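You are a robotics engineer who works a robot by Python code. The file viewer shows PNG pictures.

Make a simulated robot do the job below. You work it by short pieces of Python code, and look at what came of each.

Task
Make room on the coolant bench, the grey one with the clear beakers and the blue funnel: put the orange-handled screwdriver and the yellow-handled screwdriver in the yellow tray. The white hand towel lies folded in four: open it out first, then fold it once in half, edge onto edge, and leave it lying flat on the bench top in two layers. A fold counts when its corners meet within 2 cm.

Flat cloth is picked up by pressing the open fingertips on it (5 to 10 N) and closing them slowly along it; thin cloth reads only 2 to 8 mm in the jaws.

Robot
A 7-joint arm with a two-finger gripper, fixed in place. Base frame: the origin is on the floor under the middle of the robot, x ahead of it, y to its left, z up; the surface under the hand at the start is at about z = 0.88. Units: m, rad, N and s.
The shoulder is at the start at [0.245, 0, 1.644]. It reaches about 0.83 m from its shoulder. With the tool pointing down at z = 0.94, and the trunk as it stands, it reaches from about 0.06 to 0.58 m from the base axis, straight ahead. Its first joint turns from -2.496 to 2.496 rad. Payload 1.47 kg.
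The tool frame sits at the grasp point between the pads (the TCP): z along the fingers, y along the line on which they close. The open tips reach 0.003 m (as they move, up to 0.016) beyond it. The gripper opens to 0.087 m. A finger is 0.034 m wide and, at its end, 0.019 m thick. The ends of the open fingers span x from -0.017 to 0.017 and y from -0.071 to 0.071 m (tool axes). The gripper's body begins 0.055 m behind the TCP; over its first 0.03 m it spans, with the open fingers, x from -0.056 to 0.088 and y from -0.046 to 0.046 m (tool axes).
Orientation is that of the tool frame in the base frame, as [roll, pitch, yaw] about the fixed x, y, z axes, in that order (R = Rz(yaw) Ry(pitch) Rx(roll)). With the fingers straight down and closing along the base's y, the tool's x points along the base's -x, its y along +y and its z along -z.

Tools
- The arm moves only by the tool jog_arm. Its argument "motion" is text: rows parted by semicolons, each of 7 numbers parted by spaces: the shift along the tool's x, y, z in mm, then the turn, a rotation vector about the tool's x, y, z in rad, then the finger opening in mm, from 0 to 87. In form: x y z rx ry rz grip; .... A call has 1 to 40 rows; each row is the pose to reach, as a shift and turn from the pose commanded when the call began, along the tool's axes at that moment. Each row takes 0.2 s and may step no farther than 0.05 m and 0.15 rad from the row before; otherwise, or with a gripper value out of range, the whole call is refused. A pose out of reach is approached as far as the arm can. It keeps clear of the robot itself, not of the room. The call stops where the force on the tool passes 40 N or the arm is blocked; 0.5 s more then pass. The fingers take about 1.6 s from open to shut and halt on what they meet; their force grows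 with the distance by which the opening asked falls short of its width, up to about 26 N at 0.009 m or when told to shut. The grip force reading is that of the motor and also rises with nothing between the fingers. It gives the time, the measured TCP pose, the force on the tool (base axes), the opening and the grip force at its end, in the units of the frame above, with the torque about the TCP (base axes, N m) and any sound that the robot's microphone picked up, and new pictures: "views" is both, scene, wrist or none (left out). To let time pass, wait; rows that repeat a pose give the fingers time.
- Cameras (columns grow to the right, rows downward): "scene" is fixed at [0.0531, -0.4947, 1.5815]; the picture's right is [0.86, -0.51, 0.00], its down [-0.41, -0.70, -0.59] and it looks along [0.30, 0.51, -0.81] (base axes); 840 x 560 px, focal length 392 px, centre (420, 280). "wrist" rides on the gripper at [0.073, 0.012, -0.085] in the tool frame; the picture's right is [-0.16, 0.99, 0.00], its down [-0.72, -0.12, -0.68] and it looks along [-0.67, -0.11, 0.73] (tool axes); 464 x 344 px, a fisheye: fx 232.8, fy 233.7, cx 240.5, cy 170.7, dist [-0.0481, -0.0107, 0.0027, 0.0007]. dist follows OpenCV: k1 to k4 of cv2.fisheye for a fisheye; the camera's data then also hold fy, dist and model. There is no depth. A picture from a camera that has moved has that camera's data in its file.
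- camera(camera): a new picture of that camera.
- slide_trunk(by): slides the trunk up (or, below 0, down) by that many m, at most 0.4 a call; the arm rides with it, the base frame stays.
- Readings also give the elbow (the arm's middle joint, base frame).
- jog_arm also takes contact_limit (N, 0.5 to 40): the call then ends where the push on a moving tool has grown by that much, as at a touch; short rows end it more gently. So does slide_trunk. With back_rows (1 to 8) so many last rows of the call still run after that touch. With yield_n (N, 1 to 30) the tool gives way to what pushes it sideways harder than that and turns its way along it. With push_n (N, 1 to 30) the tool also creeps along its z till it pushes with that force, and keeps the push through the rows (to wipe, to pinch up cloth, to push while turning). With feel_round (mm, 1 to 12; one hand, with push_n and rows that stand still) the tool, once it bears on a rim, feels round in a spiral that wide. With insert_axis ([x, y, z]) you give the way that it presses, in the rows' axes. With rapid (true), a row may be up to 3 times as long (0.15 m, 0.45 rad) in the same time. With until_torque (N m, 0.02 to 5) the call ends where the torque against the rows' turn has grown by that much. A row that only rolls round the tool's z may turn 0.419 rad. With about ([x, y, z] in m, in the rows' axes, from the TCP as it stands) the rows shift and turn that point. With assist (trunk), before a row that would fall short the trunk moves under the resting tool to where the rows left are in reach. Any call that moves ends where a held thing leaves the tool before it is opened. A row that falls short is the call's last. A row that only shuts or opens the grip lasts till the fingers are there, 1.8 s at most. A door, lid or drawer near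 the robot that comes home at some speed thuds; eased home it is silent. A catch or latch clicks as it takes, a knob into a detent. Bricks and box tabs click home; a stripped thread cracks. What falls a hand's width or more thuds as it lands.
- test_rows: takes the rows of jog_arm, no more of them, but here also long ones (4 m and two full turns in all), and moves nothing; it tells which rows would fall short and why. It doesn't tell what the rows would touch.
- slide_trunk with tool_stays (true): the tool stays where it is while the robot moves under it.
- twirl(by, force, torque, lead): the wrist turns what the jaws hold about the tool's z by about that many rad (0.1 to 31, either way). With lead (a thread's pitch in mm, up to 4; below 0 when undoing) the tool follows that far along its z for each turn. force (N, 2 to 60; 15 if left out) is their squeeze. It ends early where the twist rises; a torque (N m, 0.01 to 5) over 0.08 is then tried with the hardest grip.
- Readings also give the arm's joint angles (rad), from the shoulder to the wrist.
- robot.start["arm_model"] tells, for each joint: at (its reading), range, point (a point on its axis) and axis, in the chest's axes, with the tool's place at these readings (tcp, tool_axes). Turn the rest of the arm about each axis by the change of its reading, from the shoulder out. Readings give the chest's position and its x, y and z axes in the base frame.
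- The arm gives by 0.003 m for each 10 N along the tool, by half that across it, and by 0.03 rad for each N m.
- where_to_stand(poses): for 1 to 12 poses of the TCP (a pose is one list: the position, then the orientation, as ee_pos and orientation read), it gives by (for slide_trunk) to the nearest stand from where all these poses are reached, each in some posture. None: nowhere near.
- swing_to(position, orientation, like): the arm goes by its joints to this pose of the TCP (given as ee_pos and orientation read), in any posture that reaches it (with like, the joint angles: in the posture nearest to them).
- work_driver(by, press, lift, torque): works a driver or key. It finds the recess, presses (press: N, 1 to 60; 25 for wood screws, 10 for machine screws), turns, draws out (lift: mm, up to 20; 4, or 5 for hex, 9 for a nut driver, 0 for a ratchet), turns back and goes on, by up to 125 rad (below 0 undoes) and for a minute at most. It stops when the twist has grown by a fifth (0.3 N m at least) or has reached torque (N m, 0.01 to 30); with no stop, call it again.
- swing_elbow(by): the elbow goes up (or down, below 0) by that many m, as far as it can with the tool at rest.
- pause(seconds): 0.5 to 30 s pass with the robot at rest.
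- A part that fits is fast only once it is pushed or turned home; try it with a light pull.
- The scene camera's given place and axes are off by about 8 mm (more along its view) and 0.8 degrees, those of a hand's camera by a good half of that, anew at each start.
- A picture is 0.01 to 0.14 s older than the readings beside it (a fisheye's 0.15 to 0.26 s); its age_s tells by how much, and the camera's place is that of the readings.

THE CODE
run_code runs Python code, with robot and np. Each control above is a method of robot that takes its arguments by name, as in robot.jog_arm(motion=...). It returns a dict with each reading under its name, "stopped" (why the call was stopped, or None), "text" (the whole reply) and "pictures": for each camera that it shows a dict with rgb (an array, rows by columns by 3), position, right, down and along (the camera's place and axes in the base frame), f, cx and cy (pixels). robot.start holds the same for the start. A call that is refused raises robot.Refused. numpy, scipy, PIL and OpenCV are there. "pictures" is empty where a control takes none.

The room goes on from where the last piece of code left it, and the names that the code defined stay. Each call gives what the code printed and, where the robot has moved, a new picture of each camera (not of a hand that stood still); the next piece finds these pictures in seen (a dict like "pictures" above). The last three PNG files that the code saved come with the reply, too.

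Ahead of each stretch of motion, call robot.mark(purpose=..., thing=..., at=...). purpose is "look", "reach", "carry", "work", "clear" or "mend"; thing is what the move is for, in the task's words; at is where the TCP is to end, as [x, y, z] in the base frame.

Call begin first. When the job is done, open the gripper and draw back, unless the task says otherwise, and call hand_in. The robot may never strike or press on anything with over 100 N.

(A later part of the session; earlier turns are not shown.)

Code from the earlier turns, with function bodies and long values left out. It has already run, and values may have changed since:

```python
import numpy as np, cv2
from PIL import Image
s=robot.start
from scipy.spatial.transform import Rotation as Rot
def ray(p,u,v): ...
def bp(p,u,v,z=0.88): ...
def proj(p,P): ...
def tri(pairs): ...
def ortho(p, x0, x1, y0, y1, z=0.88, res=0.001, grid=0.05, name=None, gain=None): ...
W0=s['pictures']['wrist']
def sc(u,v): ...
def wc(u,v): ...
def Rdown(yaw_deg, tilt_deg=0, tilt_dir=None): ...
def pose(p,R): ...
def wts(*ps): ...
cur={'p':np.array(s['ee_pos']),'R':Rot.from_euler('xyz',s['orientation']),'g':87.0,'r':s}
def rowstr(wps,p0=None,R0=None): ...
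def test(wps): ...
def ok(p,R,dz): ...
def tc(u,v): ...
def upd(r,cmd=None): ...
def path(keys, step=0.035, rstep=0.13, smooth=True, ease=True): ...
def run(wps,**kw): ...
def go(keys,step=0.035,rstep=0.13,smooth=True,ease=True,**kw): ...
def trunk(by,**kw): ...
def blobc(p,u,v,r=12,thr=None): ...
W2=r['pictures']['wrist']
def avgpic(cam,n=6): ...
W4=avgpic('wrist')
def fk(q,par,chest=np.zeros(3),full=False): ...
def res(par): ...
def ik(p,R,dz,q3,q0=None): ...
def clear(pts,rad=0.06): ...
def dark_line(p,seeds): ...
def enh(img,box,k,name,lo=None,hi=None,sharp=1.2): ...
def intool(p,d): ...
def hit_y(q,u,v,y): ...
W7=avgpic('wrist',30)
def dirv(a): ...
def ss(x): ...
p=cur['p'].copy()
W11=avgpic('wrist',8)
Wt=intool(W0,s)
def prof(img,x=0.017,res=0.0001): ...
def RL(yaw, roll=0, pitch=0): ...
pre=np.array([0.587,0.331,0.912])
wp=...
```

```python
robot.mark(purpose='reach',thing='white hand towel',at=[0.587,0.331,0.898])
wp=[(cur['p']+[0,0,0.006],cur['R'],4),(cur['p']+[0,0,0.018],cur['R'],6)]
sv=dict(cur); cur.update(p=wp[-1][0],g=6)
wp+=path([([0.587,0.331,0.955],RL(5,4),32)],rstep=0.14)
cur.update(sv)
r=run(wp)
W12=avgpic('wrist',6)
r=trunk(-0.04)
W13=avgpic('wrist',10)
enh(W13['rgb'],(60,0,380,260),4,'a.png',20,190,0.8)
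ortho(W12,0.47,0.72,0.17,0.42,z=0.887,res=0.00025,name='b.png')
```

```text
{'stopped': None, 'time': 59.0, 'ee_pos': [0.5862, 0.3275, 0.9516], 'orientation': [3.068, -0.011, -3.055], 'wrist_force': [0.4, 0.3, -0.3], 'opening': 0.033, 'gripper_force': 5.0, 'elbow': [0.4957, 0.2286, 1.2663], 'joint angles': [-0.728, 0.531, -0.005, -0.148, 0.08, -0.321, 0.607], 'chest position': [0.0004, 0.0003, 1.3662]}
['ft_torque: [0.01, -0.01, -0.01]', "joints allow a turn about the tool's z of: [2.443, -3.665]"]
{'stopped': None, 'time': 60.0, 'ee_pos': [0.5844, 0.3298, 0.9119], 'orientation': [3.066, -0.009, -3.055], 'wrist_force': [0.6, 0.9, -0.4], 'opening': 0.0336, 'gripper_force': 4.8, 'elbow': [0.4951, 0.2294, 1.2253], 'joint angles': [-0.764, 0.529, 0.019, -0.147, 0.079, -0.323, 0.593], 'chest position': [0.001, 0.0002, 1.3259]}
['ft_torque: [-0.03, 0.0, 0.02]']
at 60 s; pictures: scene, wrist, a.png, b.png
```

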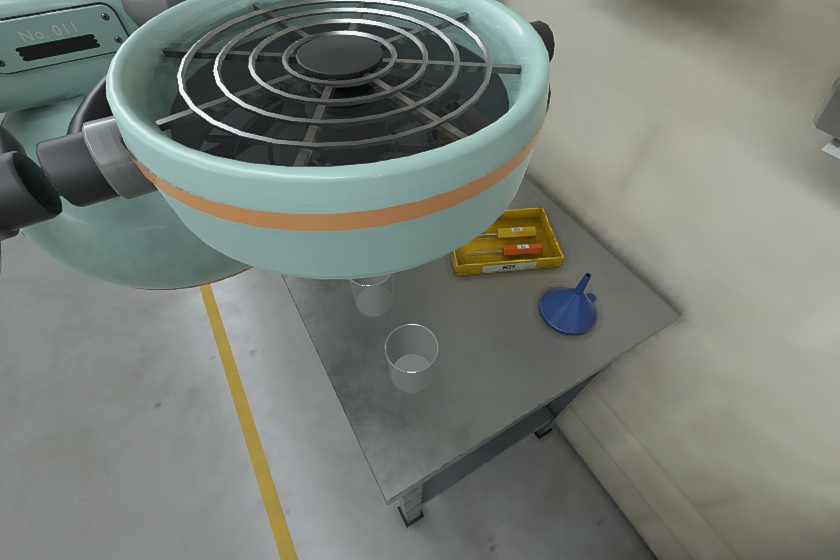

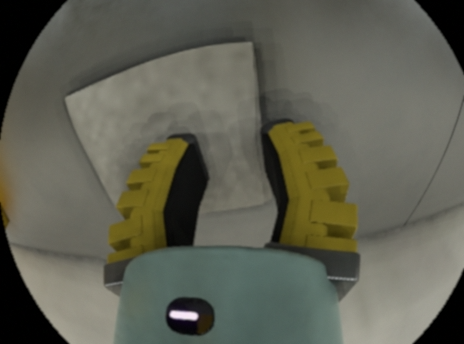

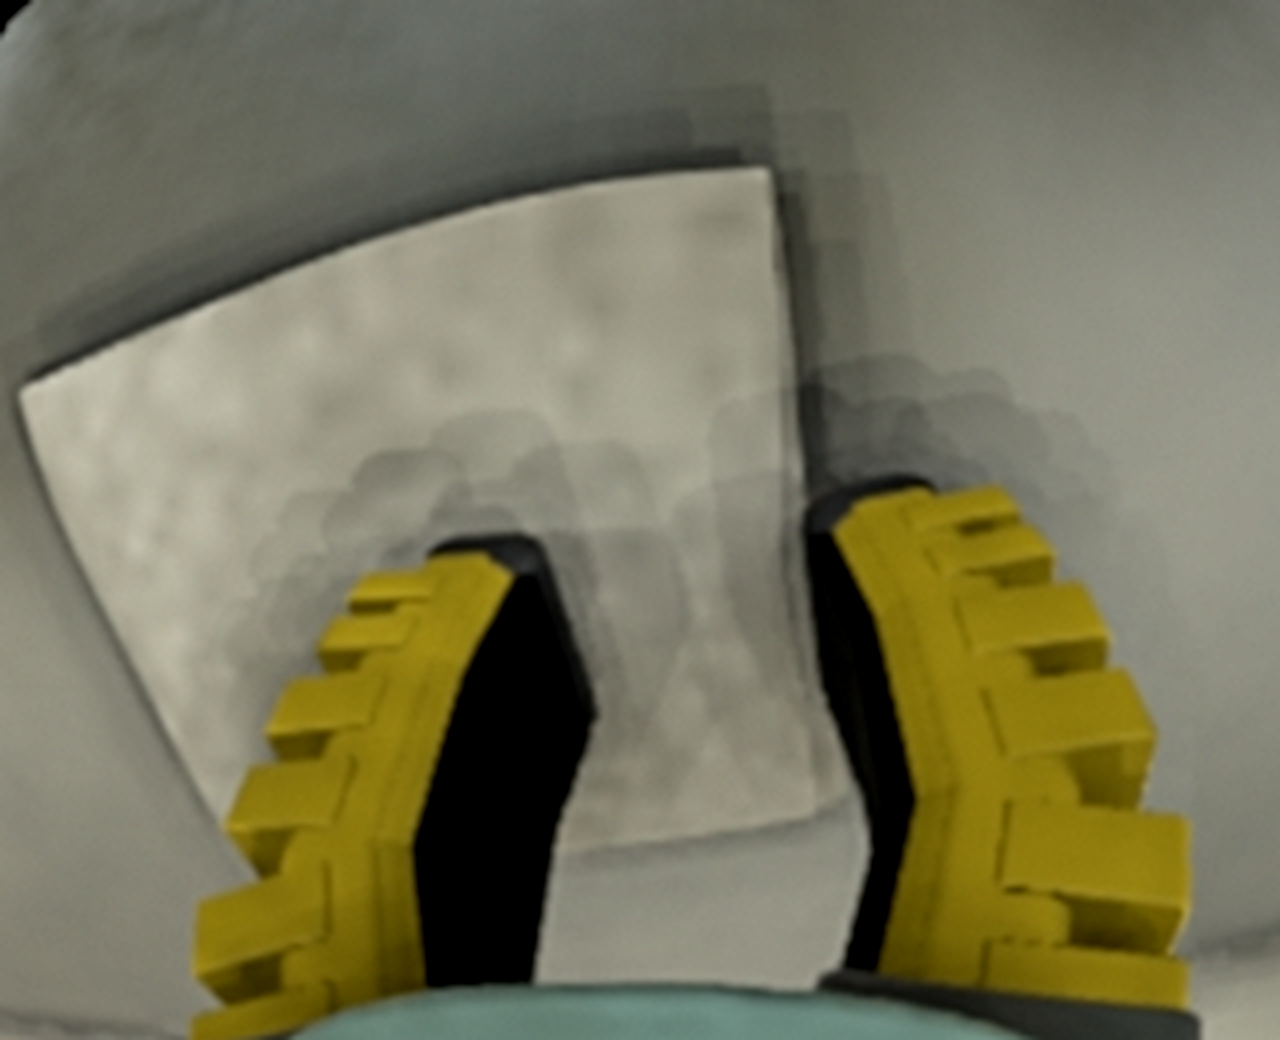

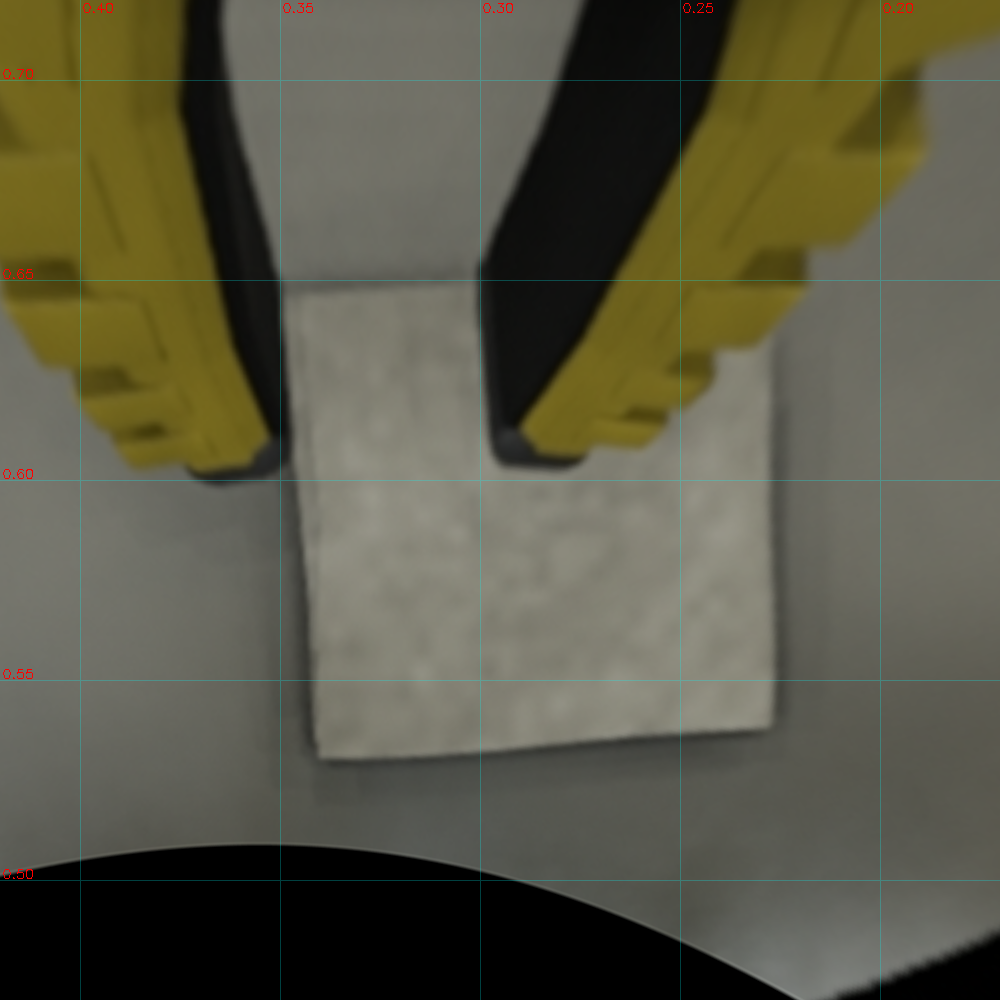

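```python
Rs=RL(5,4)
wp=[([0.593,0.331,z],Rs,32) for z in (0.909,0.906,0.904,0.902,0.900,0.898,0.896,0.894)]
r=run(wp,contact_limit=1.5)
W14=avgpic('wrist',12)
enh(W14['rgb'],(160,40,320,240),6,'a.png',20,170,0.8)
```

```text
{'stopped': "stopped in row 7: the force on the tool changed by as much as was asked; the commanded pose now lies on the row's line, as far along as the tool got", 'time': 62.1, 'ee_pos': [0.5927, 0.331, 0.9008], 'orientation': [3.077, 0.003, -3.052], 'wrist_force': [0.0, -0.2, 2.1], 'opening': 0.0336, 'gripper_force': 4.5, 'elbow': [0.4932, 0.2253, 1.2026], 'joint angles': [-0.764, 0.487, 0.019, -0.089, 0.065, -0.356, 0.607], 'chest position': [0.001, 0.0003, 1.3259]}
['ft_torque: [-0.02, -0.07, -0.02]', "joints allow a turn about the tool's z of: [2.443, -3.665]", "stopped in row 7: the force on the tool changed by as much as was asked; the commanded pose now lies on the row's line, as far along as the tool got"]
at 62 s; pictures: scene, wrist, a.png
```

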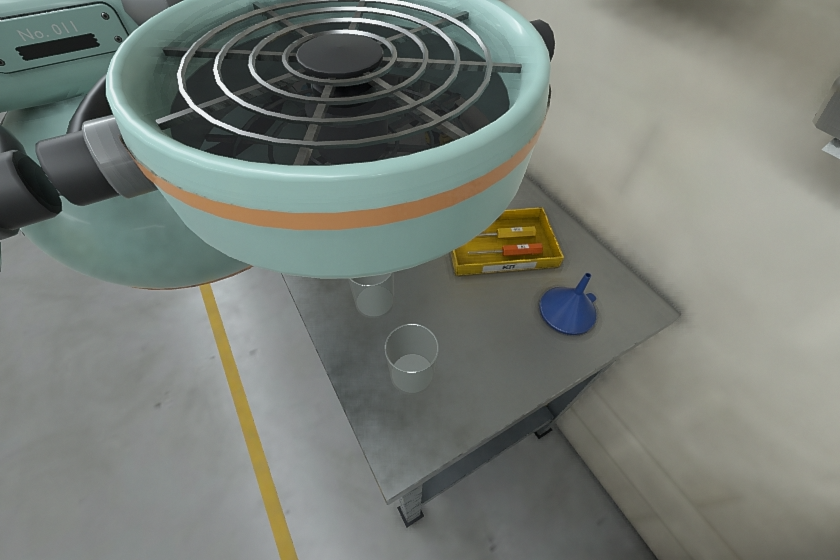

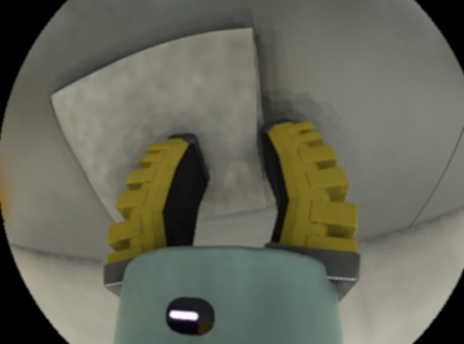

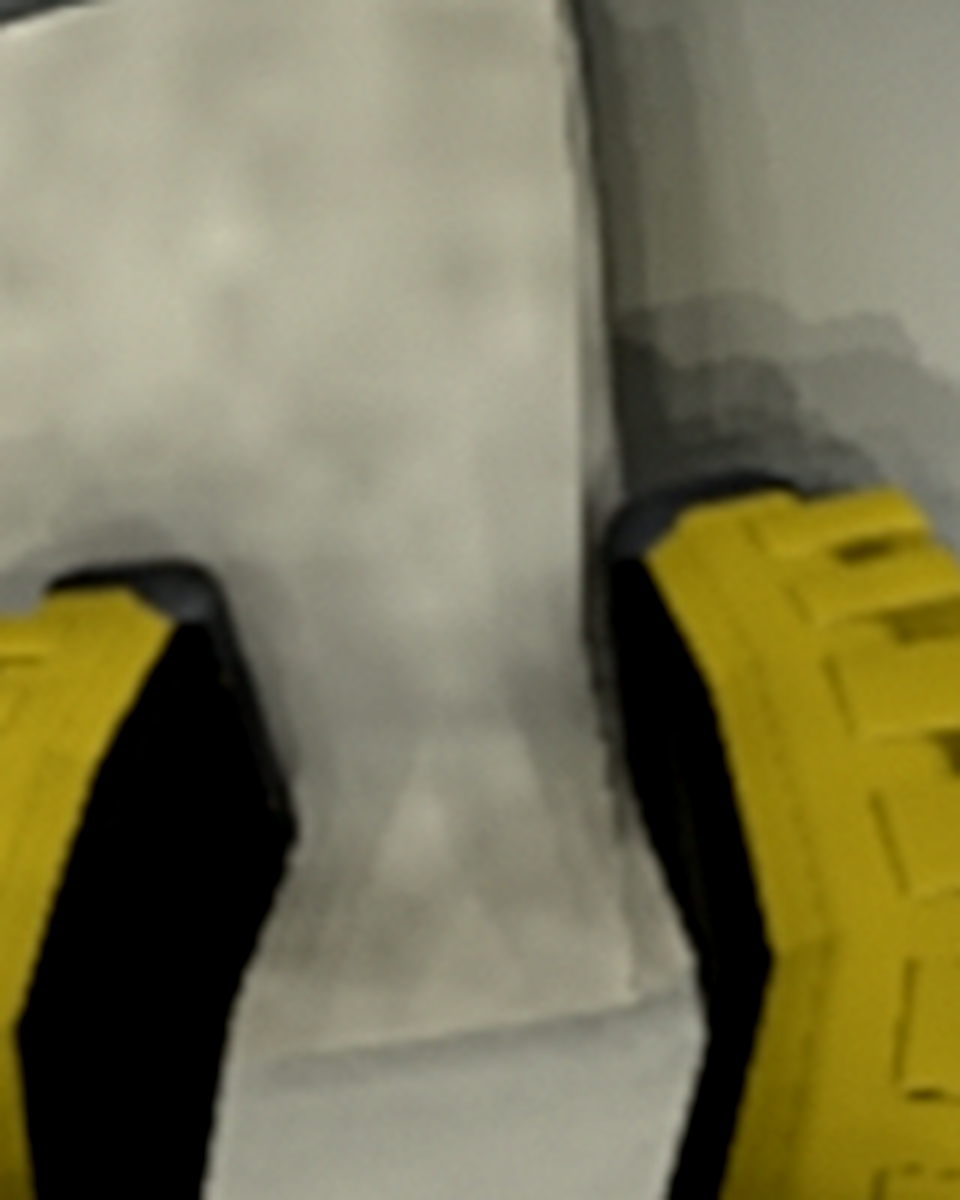

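```python
robot.mark(purpose='work',thing='white hand towel',at=[0.594,0.315,0.901])
p0=cur['p'].copy(); ey=dirv(95)
wp=[(p0-ey*(32-g)/2000+[0,0,-0.0004],RL(5,4+0.5*(32-g)/16),g) for g in (28,24,20,16)]
wp+=[wp[-1]]
r=run(wp)
W15=avgpic('wrist',12)
enh(W15['rgb'],(160,20,320,240),6,'a.png',20,170,0.8)
```

```text
{'stopped': None, 'time': 63.3, 'ee_pos': [0.5936, 0.3221, 0.8997], 'orientation': [3.061, -0.002, -3.054], 'wrist_force': [0.0, 0.4, 1.8], 'opening': 0.0177, 'gripper_force': 5.3, 'elbow': [0.498, 0.2222, 1.2116], 'joint angles': [-0.745, 0.506, 0.023, -0.124, 0.08, -0.326, 0.569], 'chest position': [0.0009, 0.0003, 1.326]}
['ft_torque: [-0.02, 0.02, 0.0]', "joints allow a turn about the tool's z of: [2.443, -3.665]"]
at 63 s; pictures: scene, wrist, a.png
```

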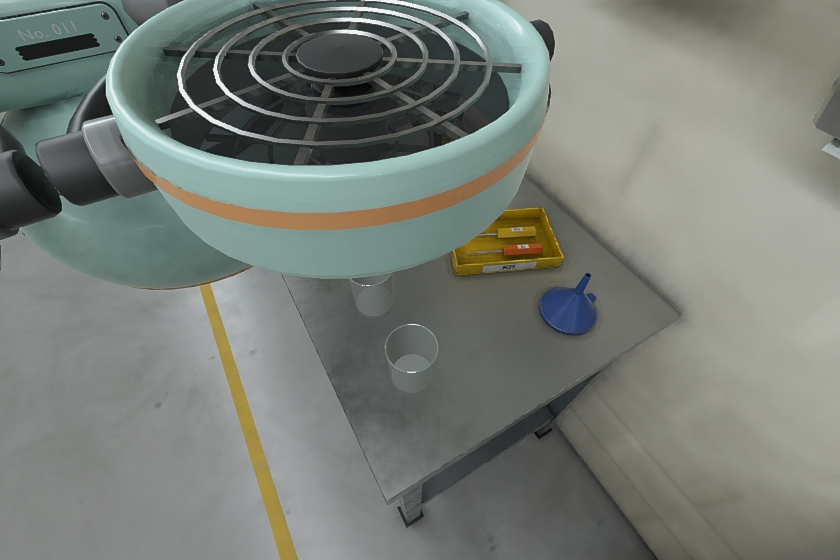

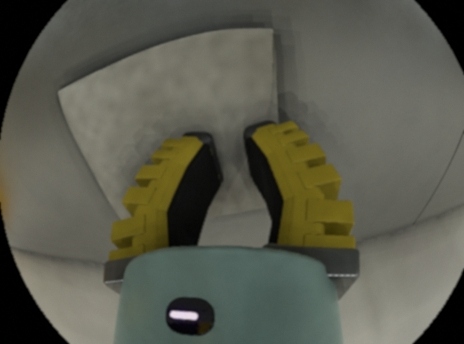

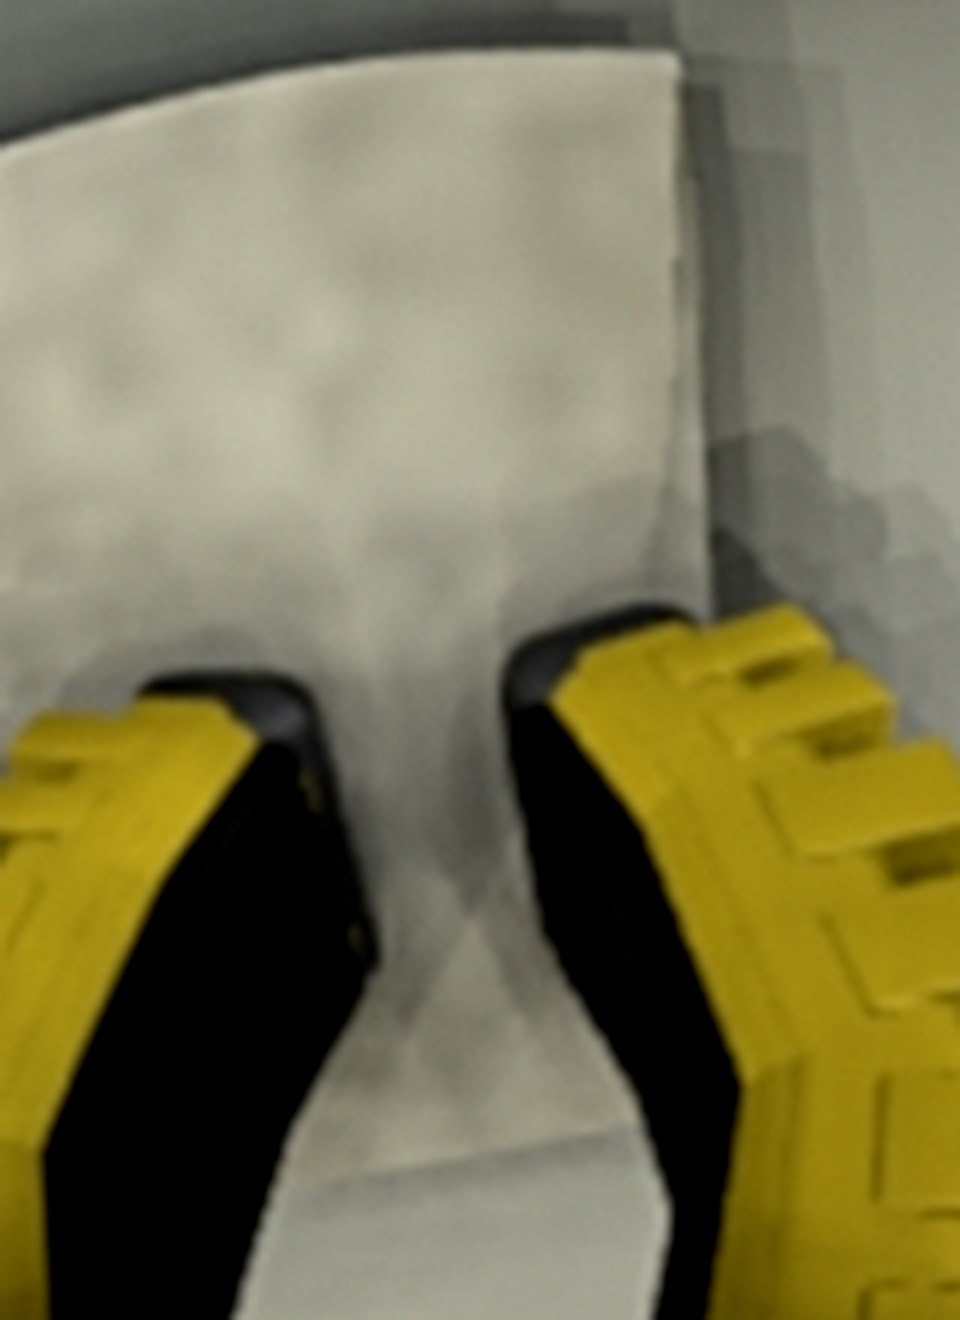

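```python
p1=cur['p'].copy()
wp=[(p1+[0,0,-0.0004],RL(5,3.5),16)]+[(p1-ey*(16-g)/2000+[0,0,-0.0005],RL(5,3.5),g) for g in (12,8,8)]
r=run(wp)
W16=avgpic('wrist',12)
enh(W16['rgb'],(160,20,320,240),6,'a.png',20,170,0.8)
```

```text
{'stopped': None, 'time': 64.2, 'ee_pos': [0.595, 0.3175, 0.9006], 'orientation': [3.081, 0.003, -3.055], 'wrist_force': [0.0, 0.2, 1.2], 'opening': 0.0095, 'gripper_force': 5.4, 'elbow': [0.4982, 0.2225, 1.212], 'joint angles': [-0.749, 0.506, 0.024, -0.124, 0.061, -0.328, 0.579], 'chest position': [0.001, 0.0003, 1.326]}
['ft_torque: [0.0, -0.01, 0.0]', "joints allow a turn about the tool's z of: [2.443, -3.665]"]
at 64 s; pictures: scene, wrist, a.png
```

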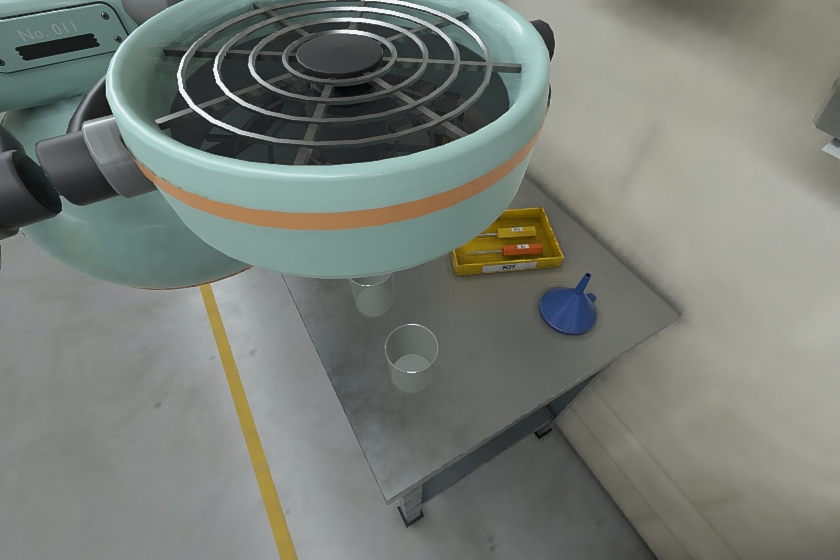

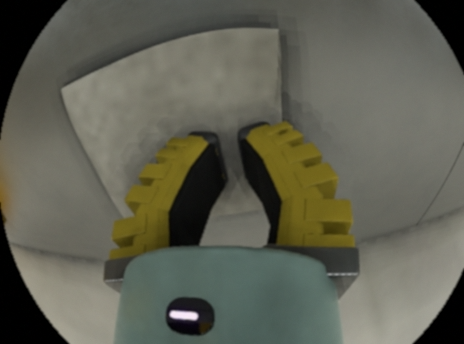

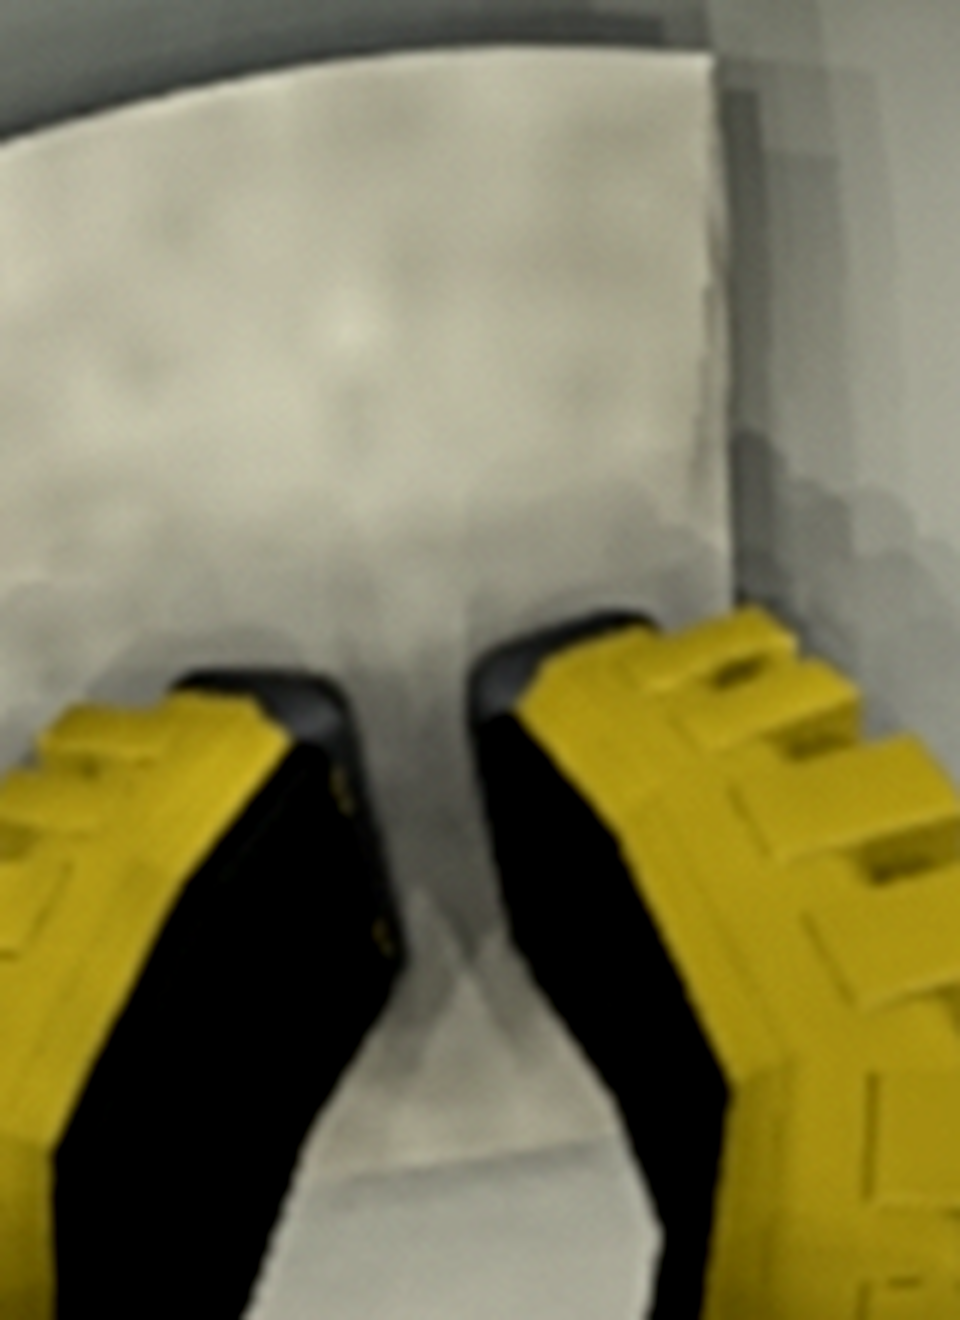

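```python
robot.mark(purpose='mend',thing='white hand towel',at=[0.595,0.305,0.899])
p1=cur['p'].copy()
Rs=RL(5,1.3)
wp=[(p1+[0,0,0.008],RL(5,3),8),([0.595,0.312,0.911],RL(5,2),26),([0.596,0.305,0.911],Rs,44),([0.596,0.305,0.909],Rs,44)]
wp+=[([0.596,0.305,z],Rs,44) for z in (0.906,0.904,0.902,0.900,0.898,0.896,0.894)]
r=run(wp,contact_limit=1.5)
W17=avgpic('wrist',12)
a=enh(W17['rgb'],(150,10,350,240),4,None,20,170,0.8)
p1=cur['p'].copy()
wp=[(p1-ey*(44-g)/2000+[0,0,0.0003*(44-g)/14],RL(5,1.3),g) for g in (40,35,30,30)]
r=run(wp)
W18=avgpic('wrist',12)
b=enh(W18['rgb'],(150,10,350,240),4,None,20,170,0.8)
Image.fromarray(np.hstack([a,b])).save('a.png')
```

```text
{'stopped': "stopped in row 10: the force on the tool changed by as much as was asked; the commanded pose now lies on the row's line, as far along as the tool got", 'time': 67.0, 'ee_pos': [0.5976, 0.3052, 0.9012], 'orientation': [3.11, 0.0, -3.055], 'wrist_force': [1.3, 0.3, 0.8], 'opening': 0.046, 'gripper_force': 3.9, 'elbow': [0.5038, 0.219, 1.216], 'joint angles': [-0.742, 0.515, 0.028, -0.14, 0.03, -0.325, 0.581], 'chest position': [0.001, 0.0003, 1.3259]}
['ft_torque: [-0.02, 0.03, 0.03]', "joints allow a turn about the tool's z of: [2.443, -3.665]", "stopped in row 10: the force on the tool changed by as much as was asked; the commanded pose now lies on the row's line, as far along as the tool got"]
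{'stopped': 'stopped in row 4: the held thing left the tool; the commanded pose is now the measured one', 'time': 68.7, 'ee_pos': [0.5965, 0.2971, 0.9014], 'orientation': [3.121, 0.004, -3.055], 'wrist_force': [-0.1, -0.1, 0.1], 'opening': 0.0316, 'gripper_force': 4.5, 'elbow': [0.5029, 0.2199, 1.2225], 'joint angles': [-0.738, 0.529, 0.031, -0.161, 0.017, -0.311, 0.574], 'chest position': [0.0009, 0.0002, 1.3259]}
['ft_torque: [-0.01, 0.02, -0.01]', "joints allow a turn about the tool's z of: [2.443, -3.665]", 'stopped in row 4: the held thing left the tool; the commanded pose is now the measured one']
at 69 s; pictures: scene, wrist, a.png
```

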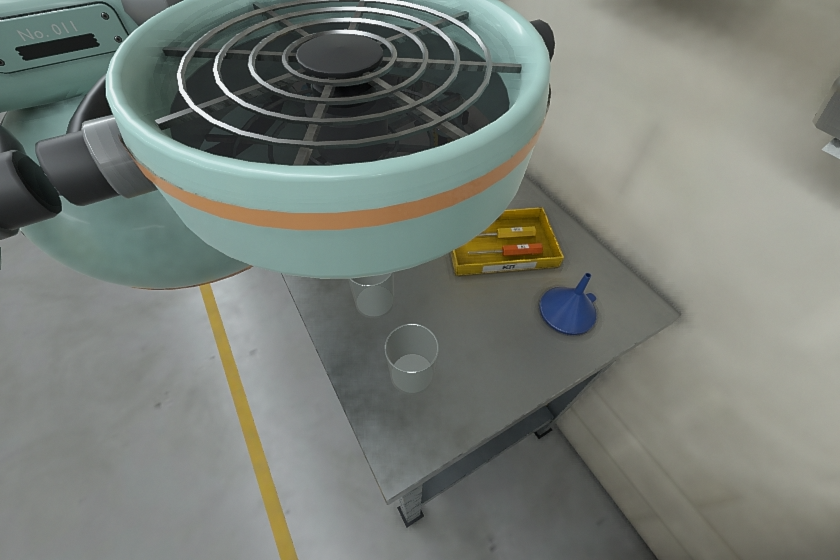

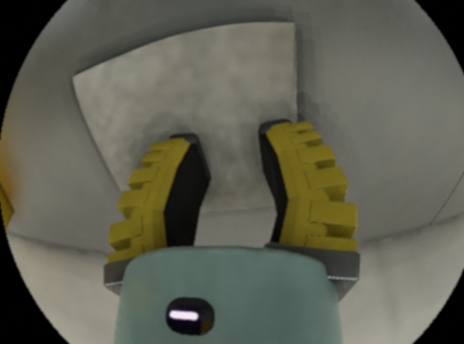

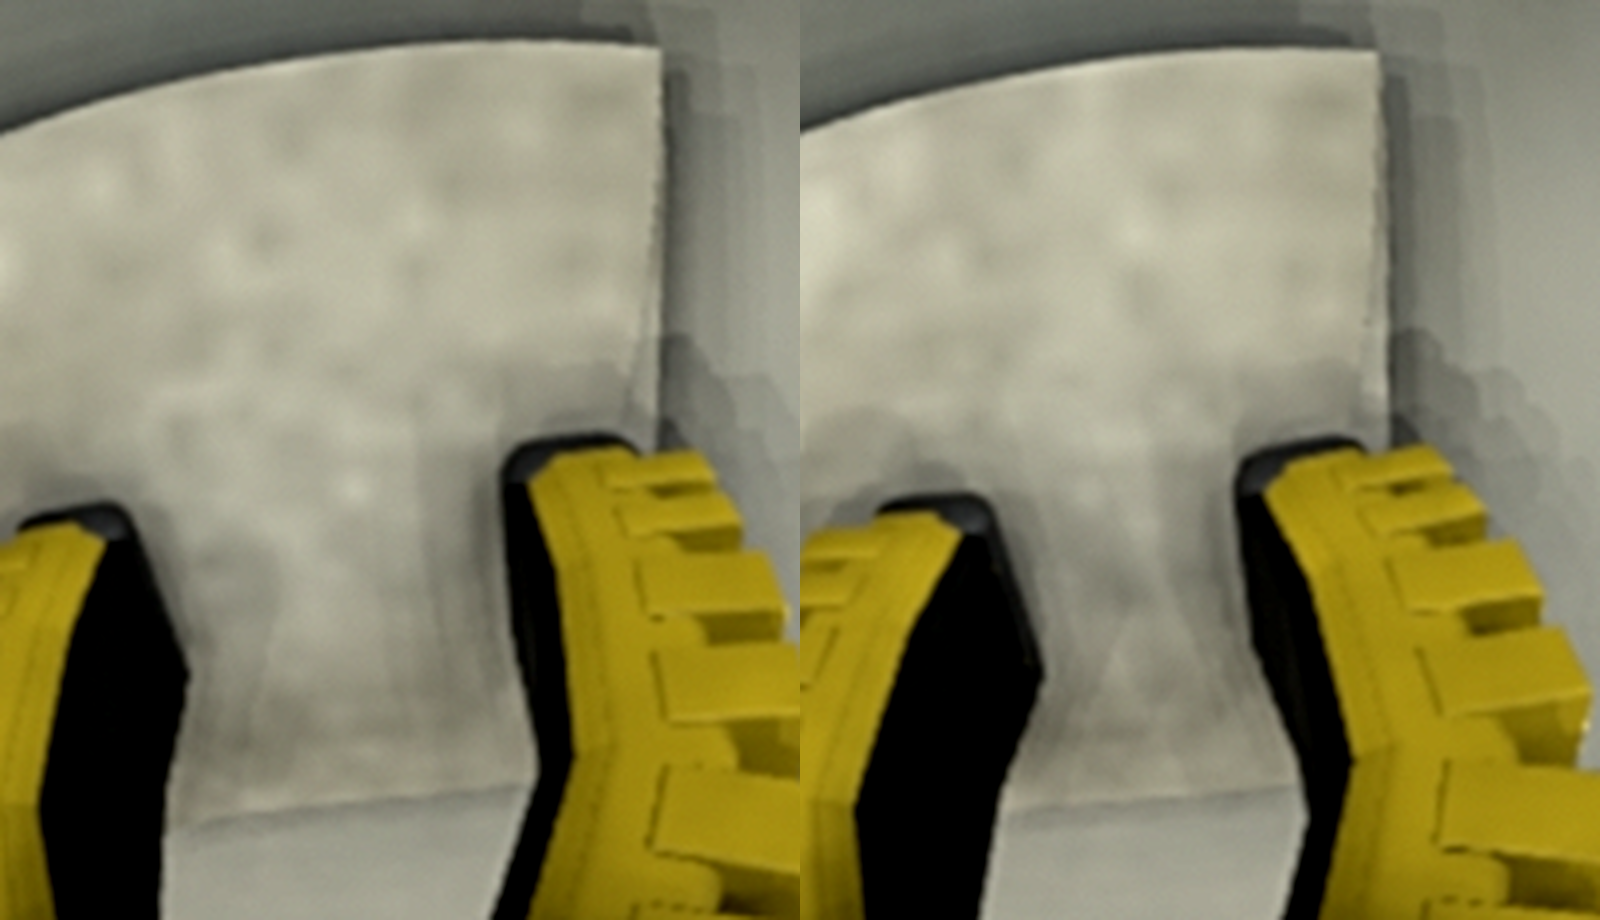

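```python
robot.mark(purpose='reach',thing='white hand towel',at=[0.547,0.312,0.90])
wp=[(cur['p']+[0,0,0.006],cur['R'],30),(cur['p']+[0,0,0.016],cur['R'],32)]
sv=dict(cur); cur.update(p=wp[-1][0],g=32)
wp+=path([([0.57,0.305,0.928],RL(-40,0),40),([0.546,0.312,0.914],RL(-85,-2),46)],rstep=0.14)
cur.update(sv)
print(test(wp))
r=run(wp)
W19=avgpic('wrist',16)
enh(W19['rgb'],(150,50,350,200),8,'a.png',20,170,0.8)
ortho(W19,0.47,0.72,0.17,0.42,z=0.887,res=0.00025,name='b.png')
```

```text
every row is in reach
{'stopped': None, 'time': 72.8, 'ee_pos': [0.5454, 0.312, 0.916], 'orientation': [-3.104, 0.001, 1.66], 'wrist_force': [0.1, 0.0, 0.0], 'opening': 0.047, 'gripper_force': 4.4, 'elbow': [0.4581, 0.2444, 1.2322], 'joint angles': [-1.307, 0.546, 0.374, -0.164, -0.033, -0.333, 2.061], 'chest position': [0.0009, 0.0002, 1.326]}
['ft_torque: [0.0, 0.0, -0.01]', "joints allow a turn about the tool's z of: [0.873, -5.411]"]
at 73 s; pictures: scene, wrist, a.png, b.png
```

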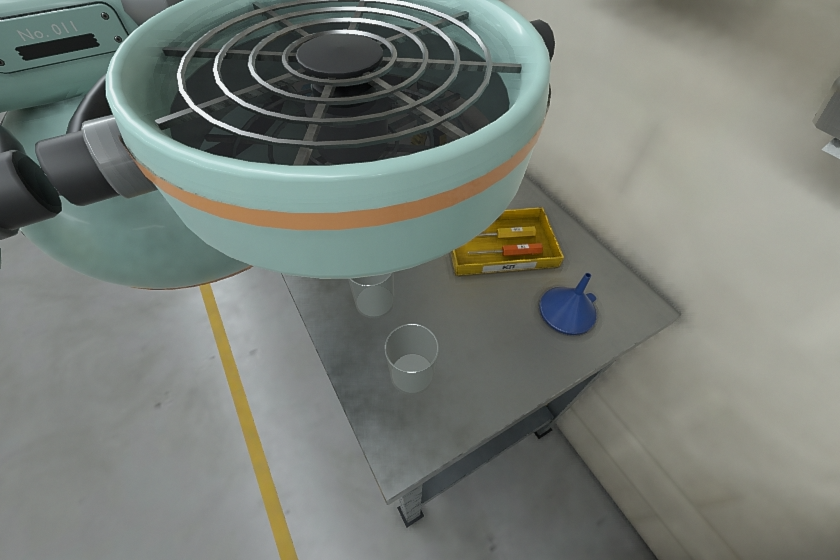

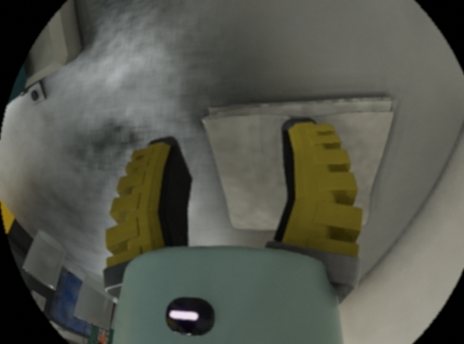

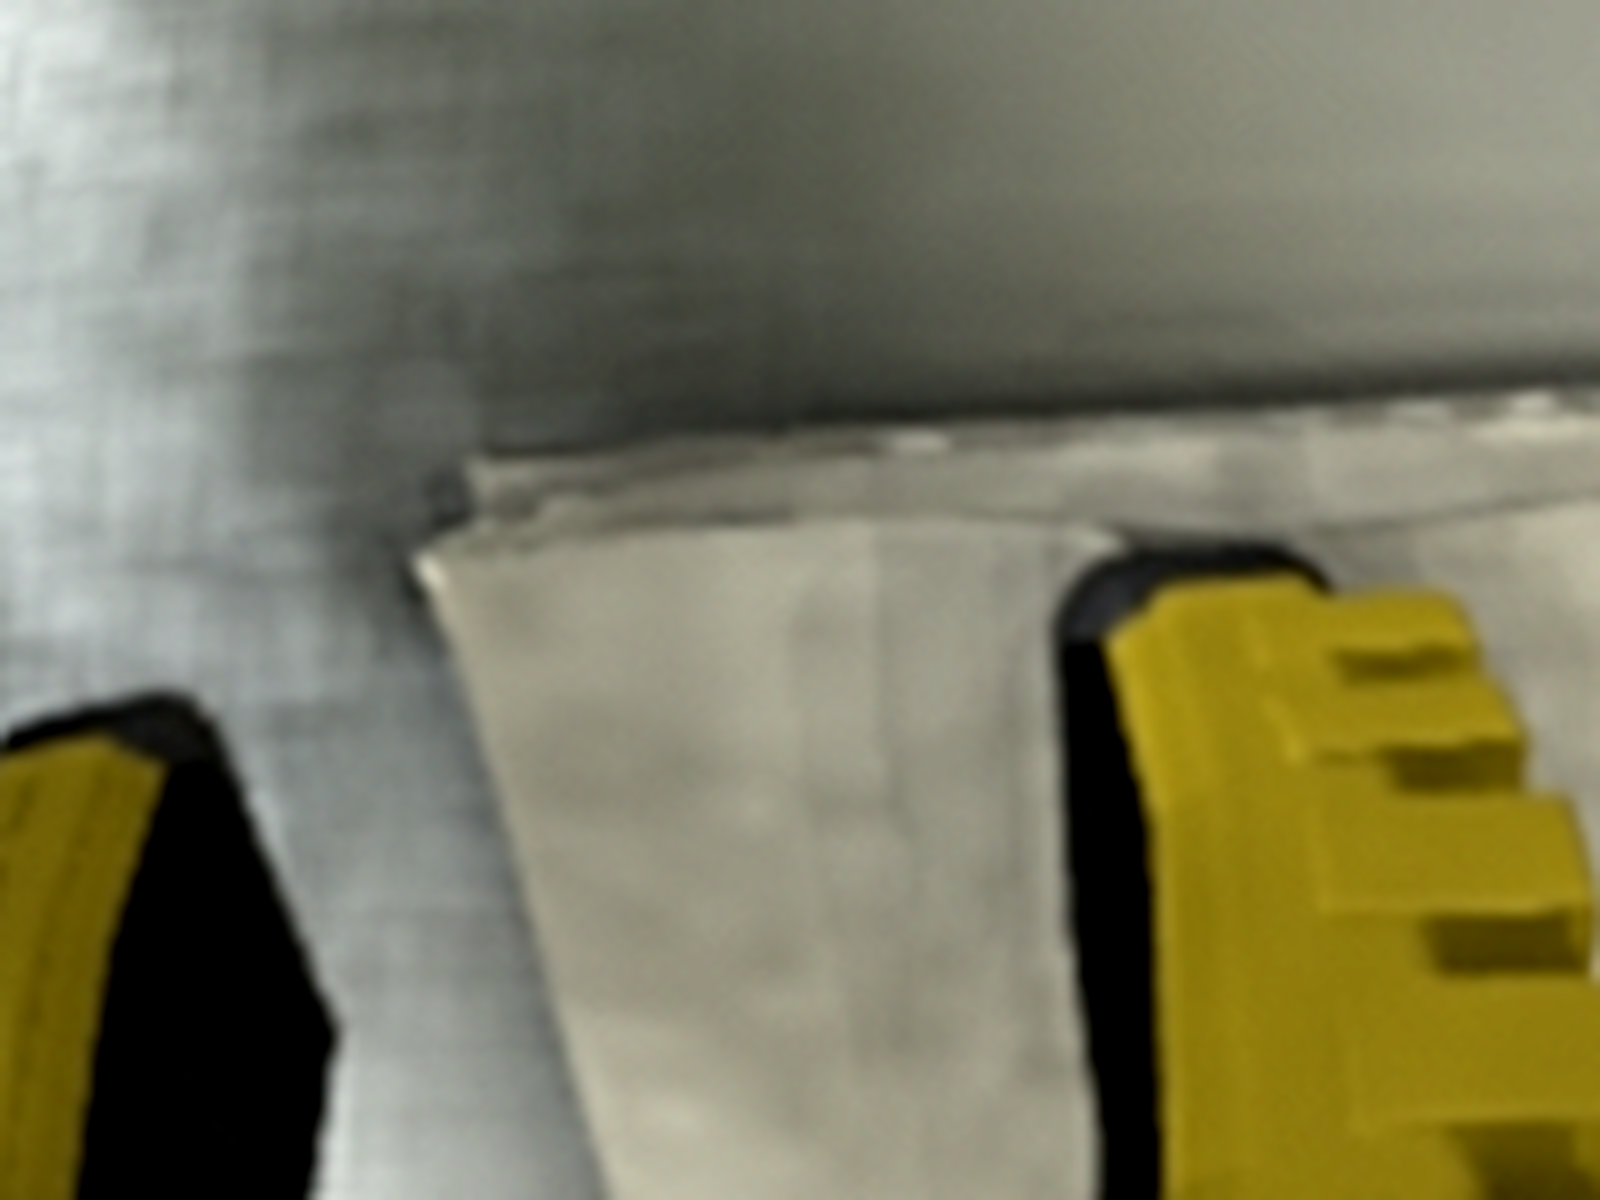

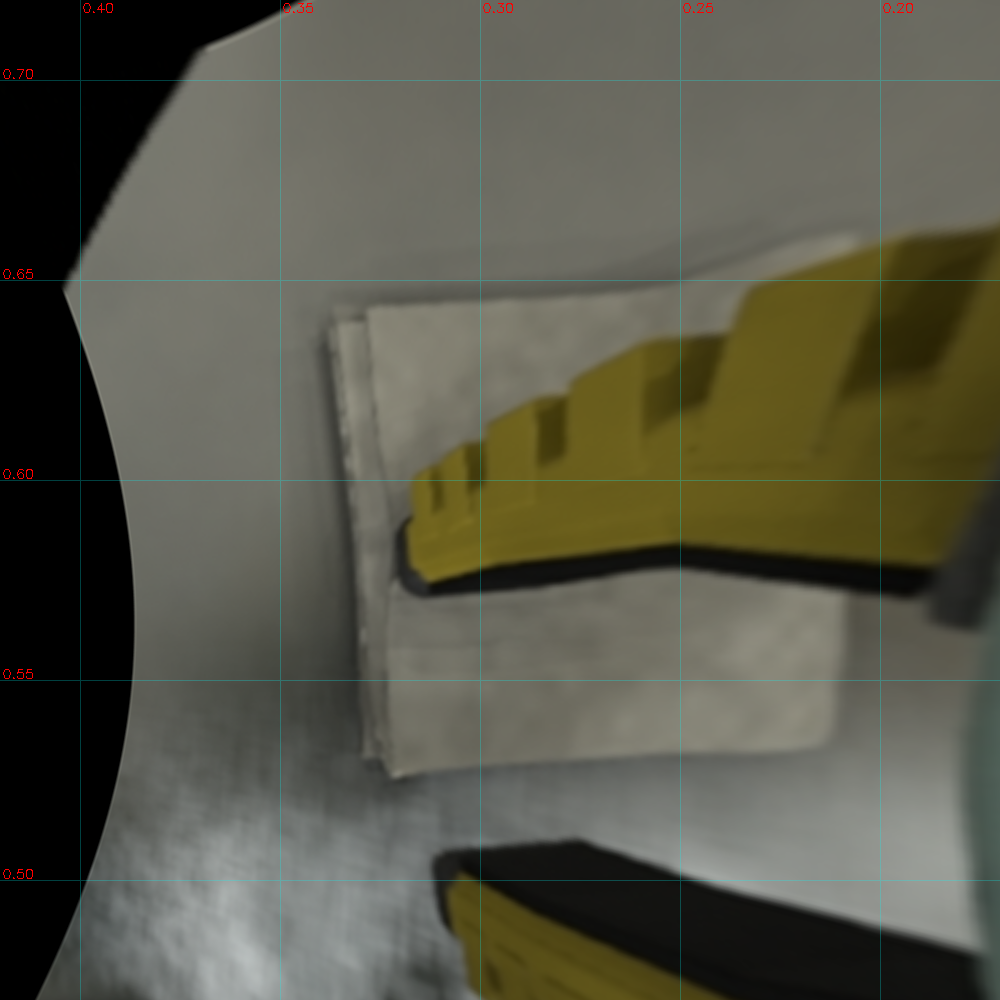

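```python
def fix(p):
    q=dict(p); ty=0.987*np.array(p['right'])-0.115*np.array(p['down'])-0.107*np.array(p['along'])
    q['position']=np.array(p['position'])+0.0028*ty; return q
print('Dtop',tri([(fix(W18),150+(1378-800+.5)/4-.5,10+(53+.5)/4-.5),(fix(W19),150+(416+.5)/8-.5,50+(565+.5)/8-.5)]))
for z in (0.882,0.885): print('Dlow',bp(fix(W19),150+470/8-.5,50+460/8-.5,z))
print('C',tri([(fix(W18),73,76),(fix(W19),232,229)]))
print('Dtop12',tri([(fix(W13),60+772/4-.5,167/4-.5),(fix(W14),252.6,28),(fix(W12),*proj(W12,[0.5305,0.3408,0.887]))]))
```

```text
Dtop (array([0.53232447, 0.32573177, 0.89508348]), [array([ 1.9, -3.7]), array([3.2, 1. ])])
Dlow [0.53239113 0.32737604 0.882     ]
Dlow [0.53308076 0.32890104 0.885     ]
C (array([0.53834786, 0.22648232, 0.89766457]), [array([ 0.8, -2.3]), array([1. , 0.9])])
Dtop12 (array([0.52744636, 0.34104518, 0.91301926]), [array([ 0.8, -0.4]), array([-0. , -0.6]), array([-0.5,  0.6])])
at 73 s; pictures: none, as the robot has not moved
```

```python
Rs=RL(-85,-2.3)
wp=[([0.548,0.310,z],Rs,46) for z in (0.911,0.907,0.904,0.902,0.900,0.898,0.896,0.894)]
r=run(wp,contact_limit=2)
W20=avgpic('wrist',10)
a=enh(W20['rgb'],(150,60,330,210),5,None,20,170,0.8)
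robot.mark(purpose='work',thing='white hand towel',at=[0.571,0.312,0.901])
p1=cur['p'].copy(); ex=dirv(5)
wp=[(p1+ex*(46-g)/2000+[0,0,-0.0005],RL(-85,-2.3-0.8*(46-g)/20),g) for g in (42,38,34,30,26,26)]
r=run(wp)
W21=avgpic('wrist',10)
b=enh(W21['rgb'],(150,60,330,210),5,None,20,170,0.8)
Image.fromarray(np.hstack([a,b])).save('a.png')
```

```text
{'stopped': "stopped in row 6: the force on the tool changed by as much as was asked; the commanded pose now lies on the row's line, as far along as the tool got", 'time': 74.6, 'ee_pos': [0.5492, 0.3104, 0.9016], 'orientation': [-3.105, -0.003, 1.662], 'wrist_force': [0.7, 0.0, 1.0], 'opening': 0.0473, 'gripper_force': 4.4, 'elbow': [0.4588, 0.2449, 1.2218], 'joint angles': [-1.279, 0.524, 0.349, -0.15, 0.021, -0.333, 2.049], 'chest position': [0.001, 0.0003, 1.3259]}
['ft_torque: [0.0, -0.03, -0.01]', "joints allow a turn about the tool's z of: [0.873, -5.411]", "stopped in row 6: the force on the tool changed by as much as was asked; the commanded pose now lies on the row's line, as far along as the tool got"]
{'stopped': None, 'time': 76.0, 'ee_pos': [0.5588, 0.3105, 0.9029], 'orientation': [-3.088, 0.001, 1.656], 'wrist_force': [0.5, -0.2, 1.8], 'opening': 0.0277, 'gripper_force': 5.2, 'elbow': [0.4563, 0.2416, 1.2122], 'joint angles': [-1.232, 0.499, 0.318, -0.11, 0.075, -0.372, 2.049], 'chest position': [0.001, 0.0003, 1.326]}
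['ft_torque: [0.05, -0.04, -0.01]', "joints allow a turn about the tool's z of: [0.873, -5.411]"]
at 76 s; pictures: scene, wrist, a.png
```

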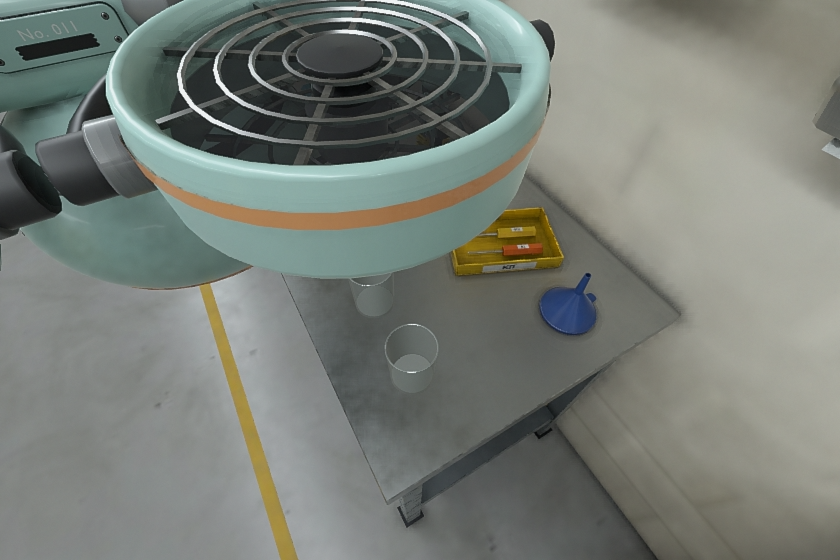

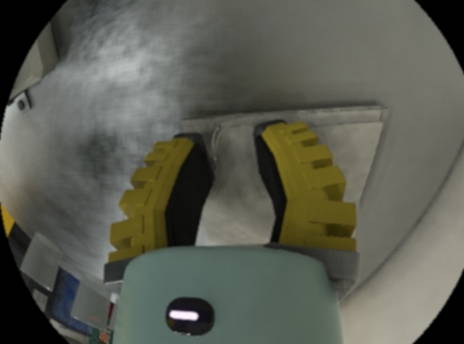

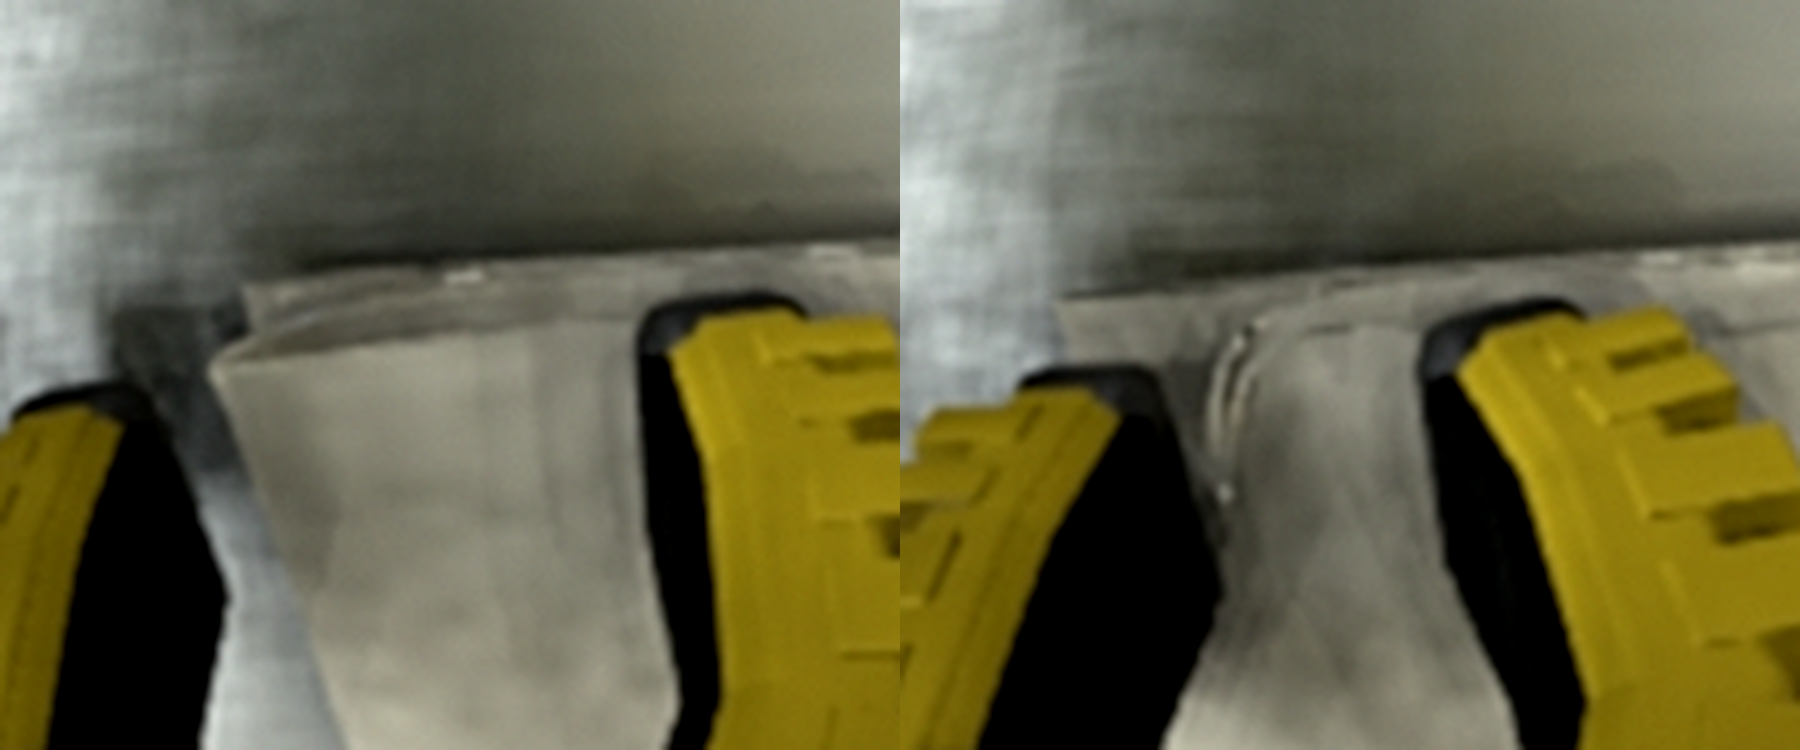

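```python
p1=cur['p'].copy()
wp=[(p1+[0,0,0.002],RL(-85,-2.5),26)]+[(p1-ex*0.008*(26-g)/26+[0,0,0.002],RL(-85,-2),g) for g in (20,13,6,0)]
wp+=[wp[-1]]
r=run(wp)
W22=avgpic('wrist',8)
enh(W22['rgb'],(150,60,330,210),6,'a.png',20,170,0.8)
```

```text
{'stopped': None, 'time': 77.3, 'ee_pos': [0.5504, 0.3099, 0.9063], 'orientation': [-3.103, 0.005, 1.657], 'wrist_force': [0.3, 1.3, 0.1], 'opening': 0.0036, 'gripper_force': 7.6, 'elbow': [0.4566, 0.2427, 1.223], 'joint angles': [-1.278, 0.522, 0.347, -0.143, 0.019, -0.342, 2.058], 'chest position': [0.0009, 0.0002, 1.326]}
['ft_torque: [0.03, -0.02, -0.02]', "joints allow a turn about the tool's z of: [0.873, -5.411]"]
at 77 s; pictures: scene, wrist, a.png
```

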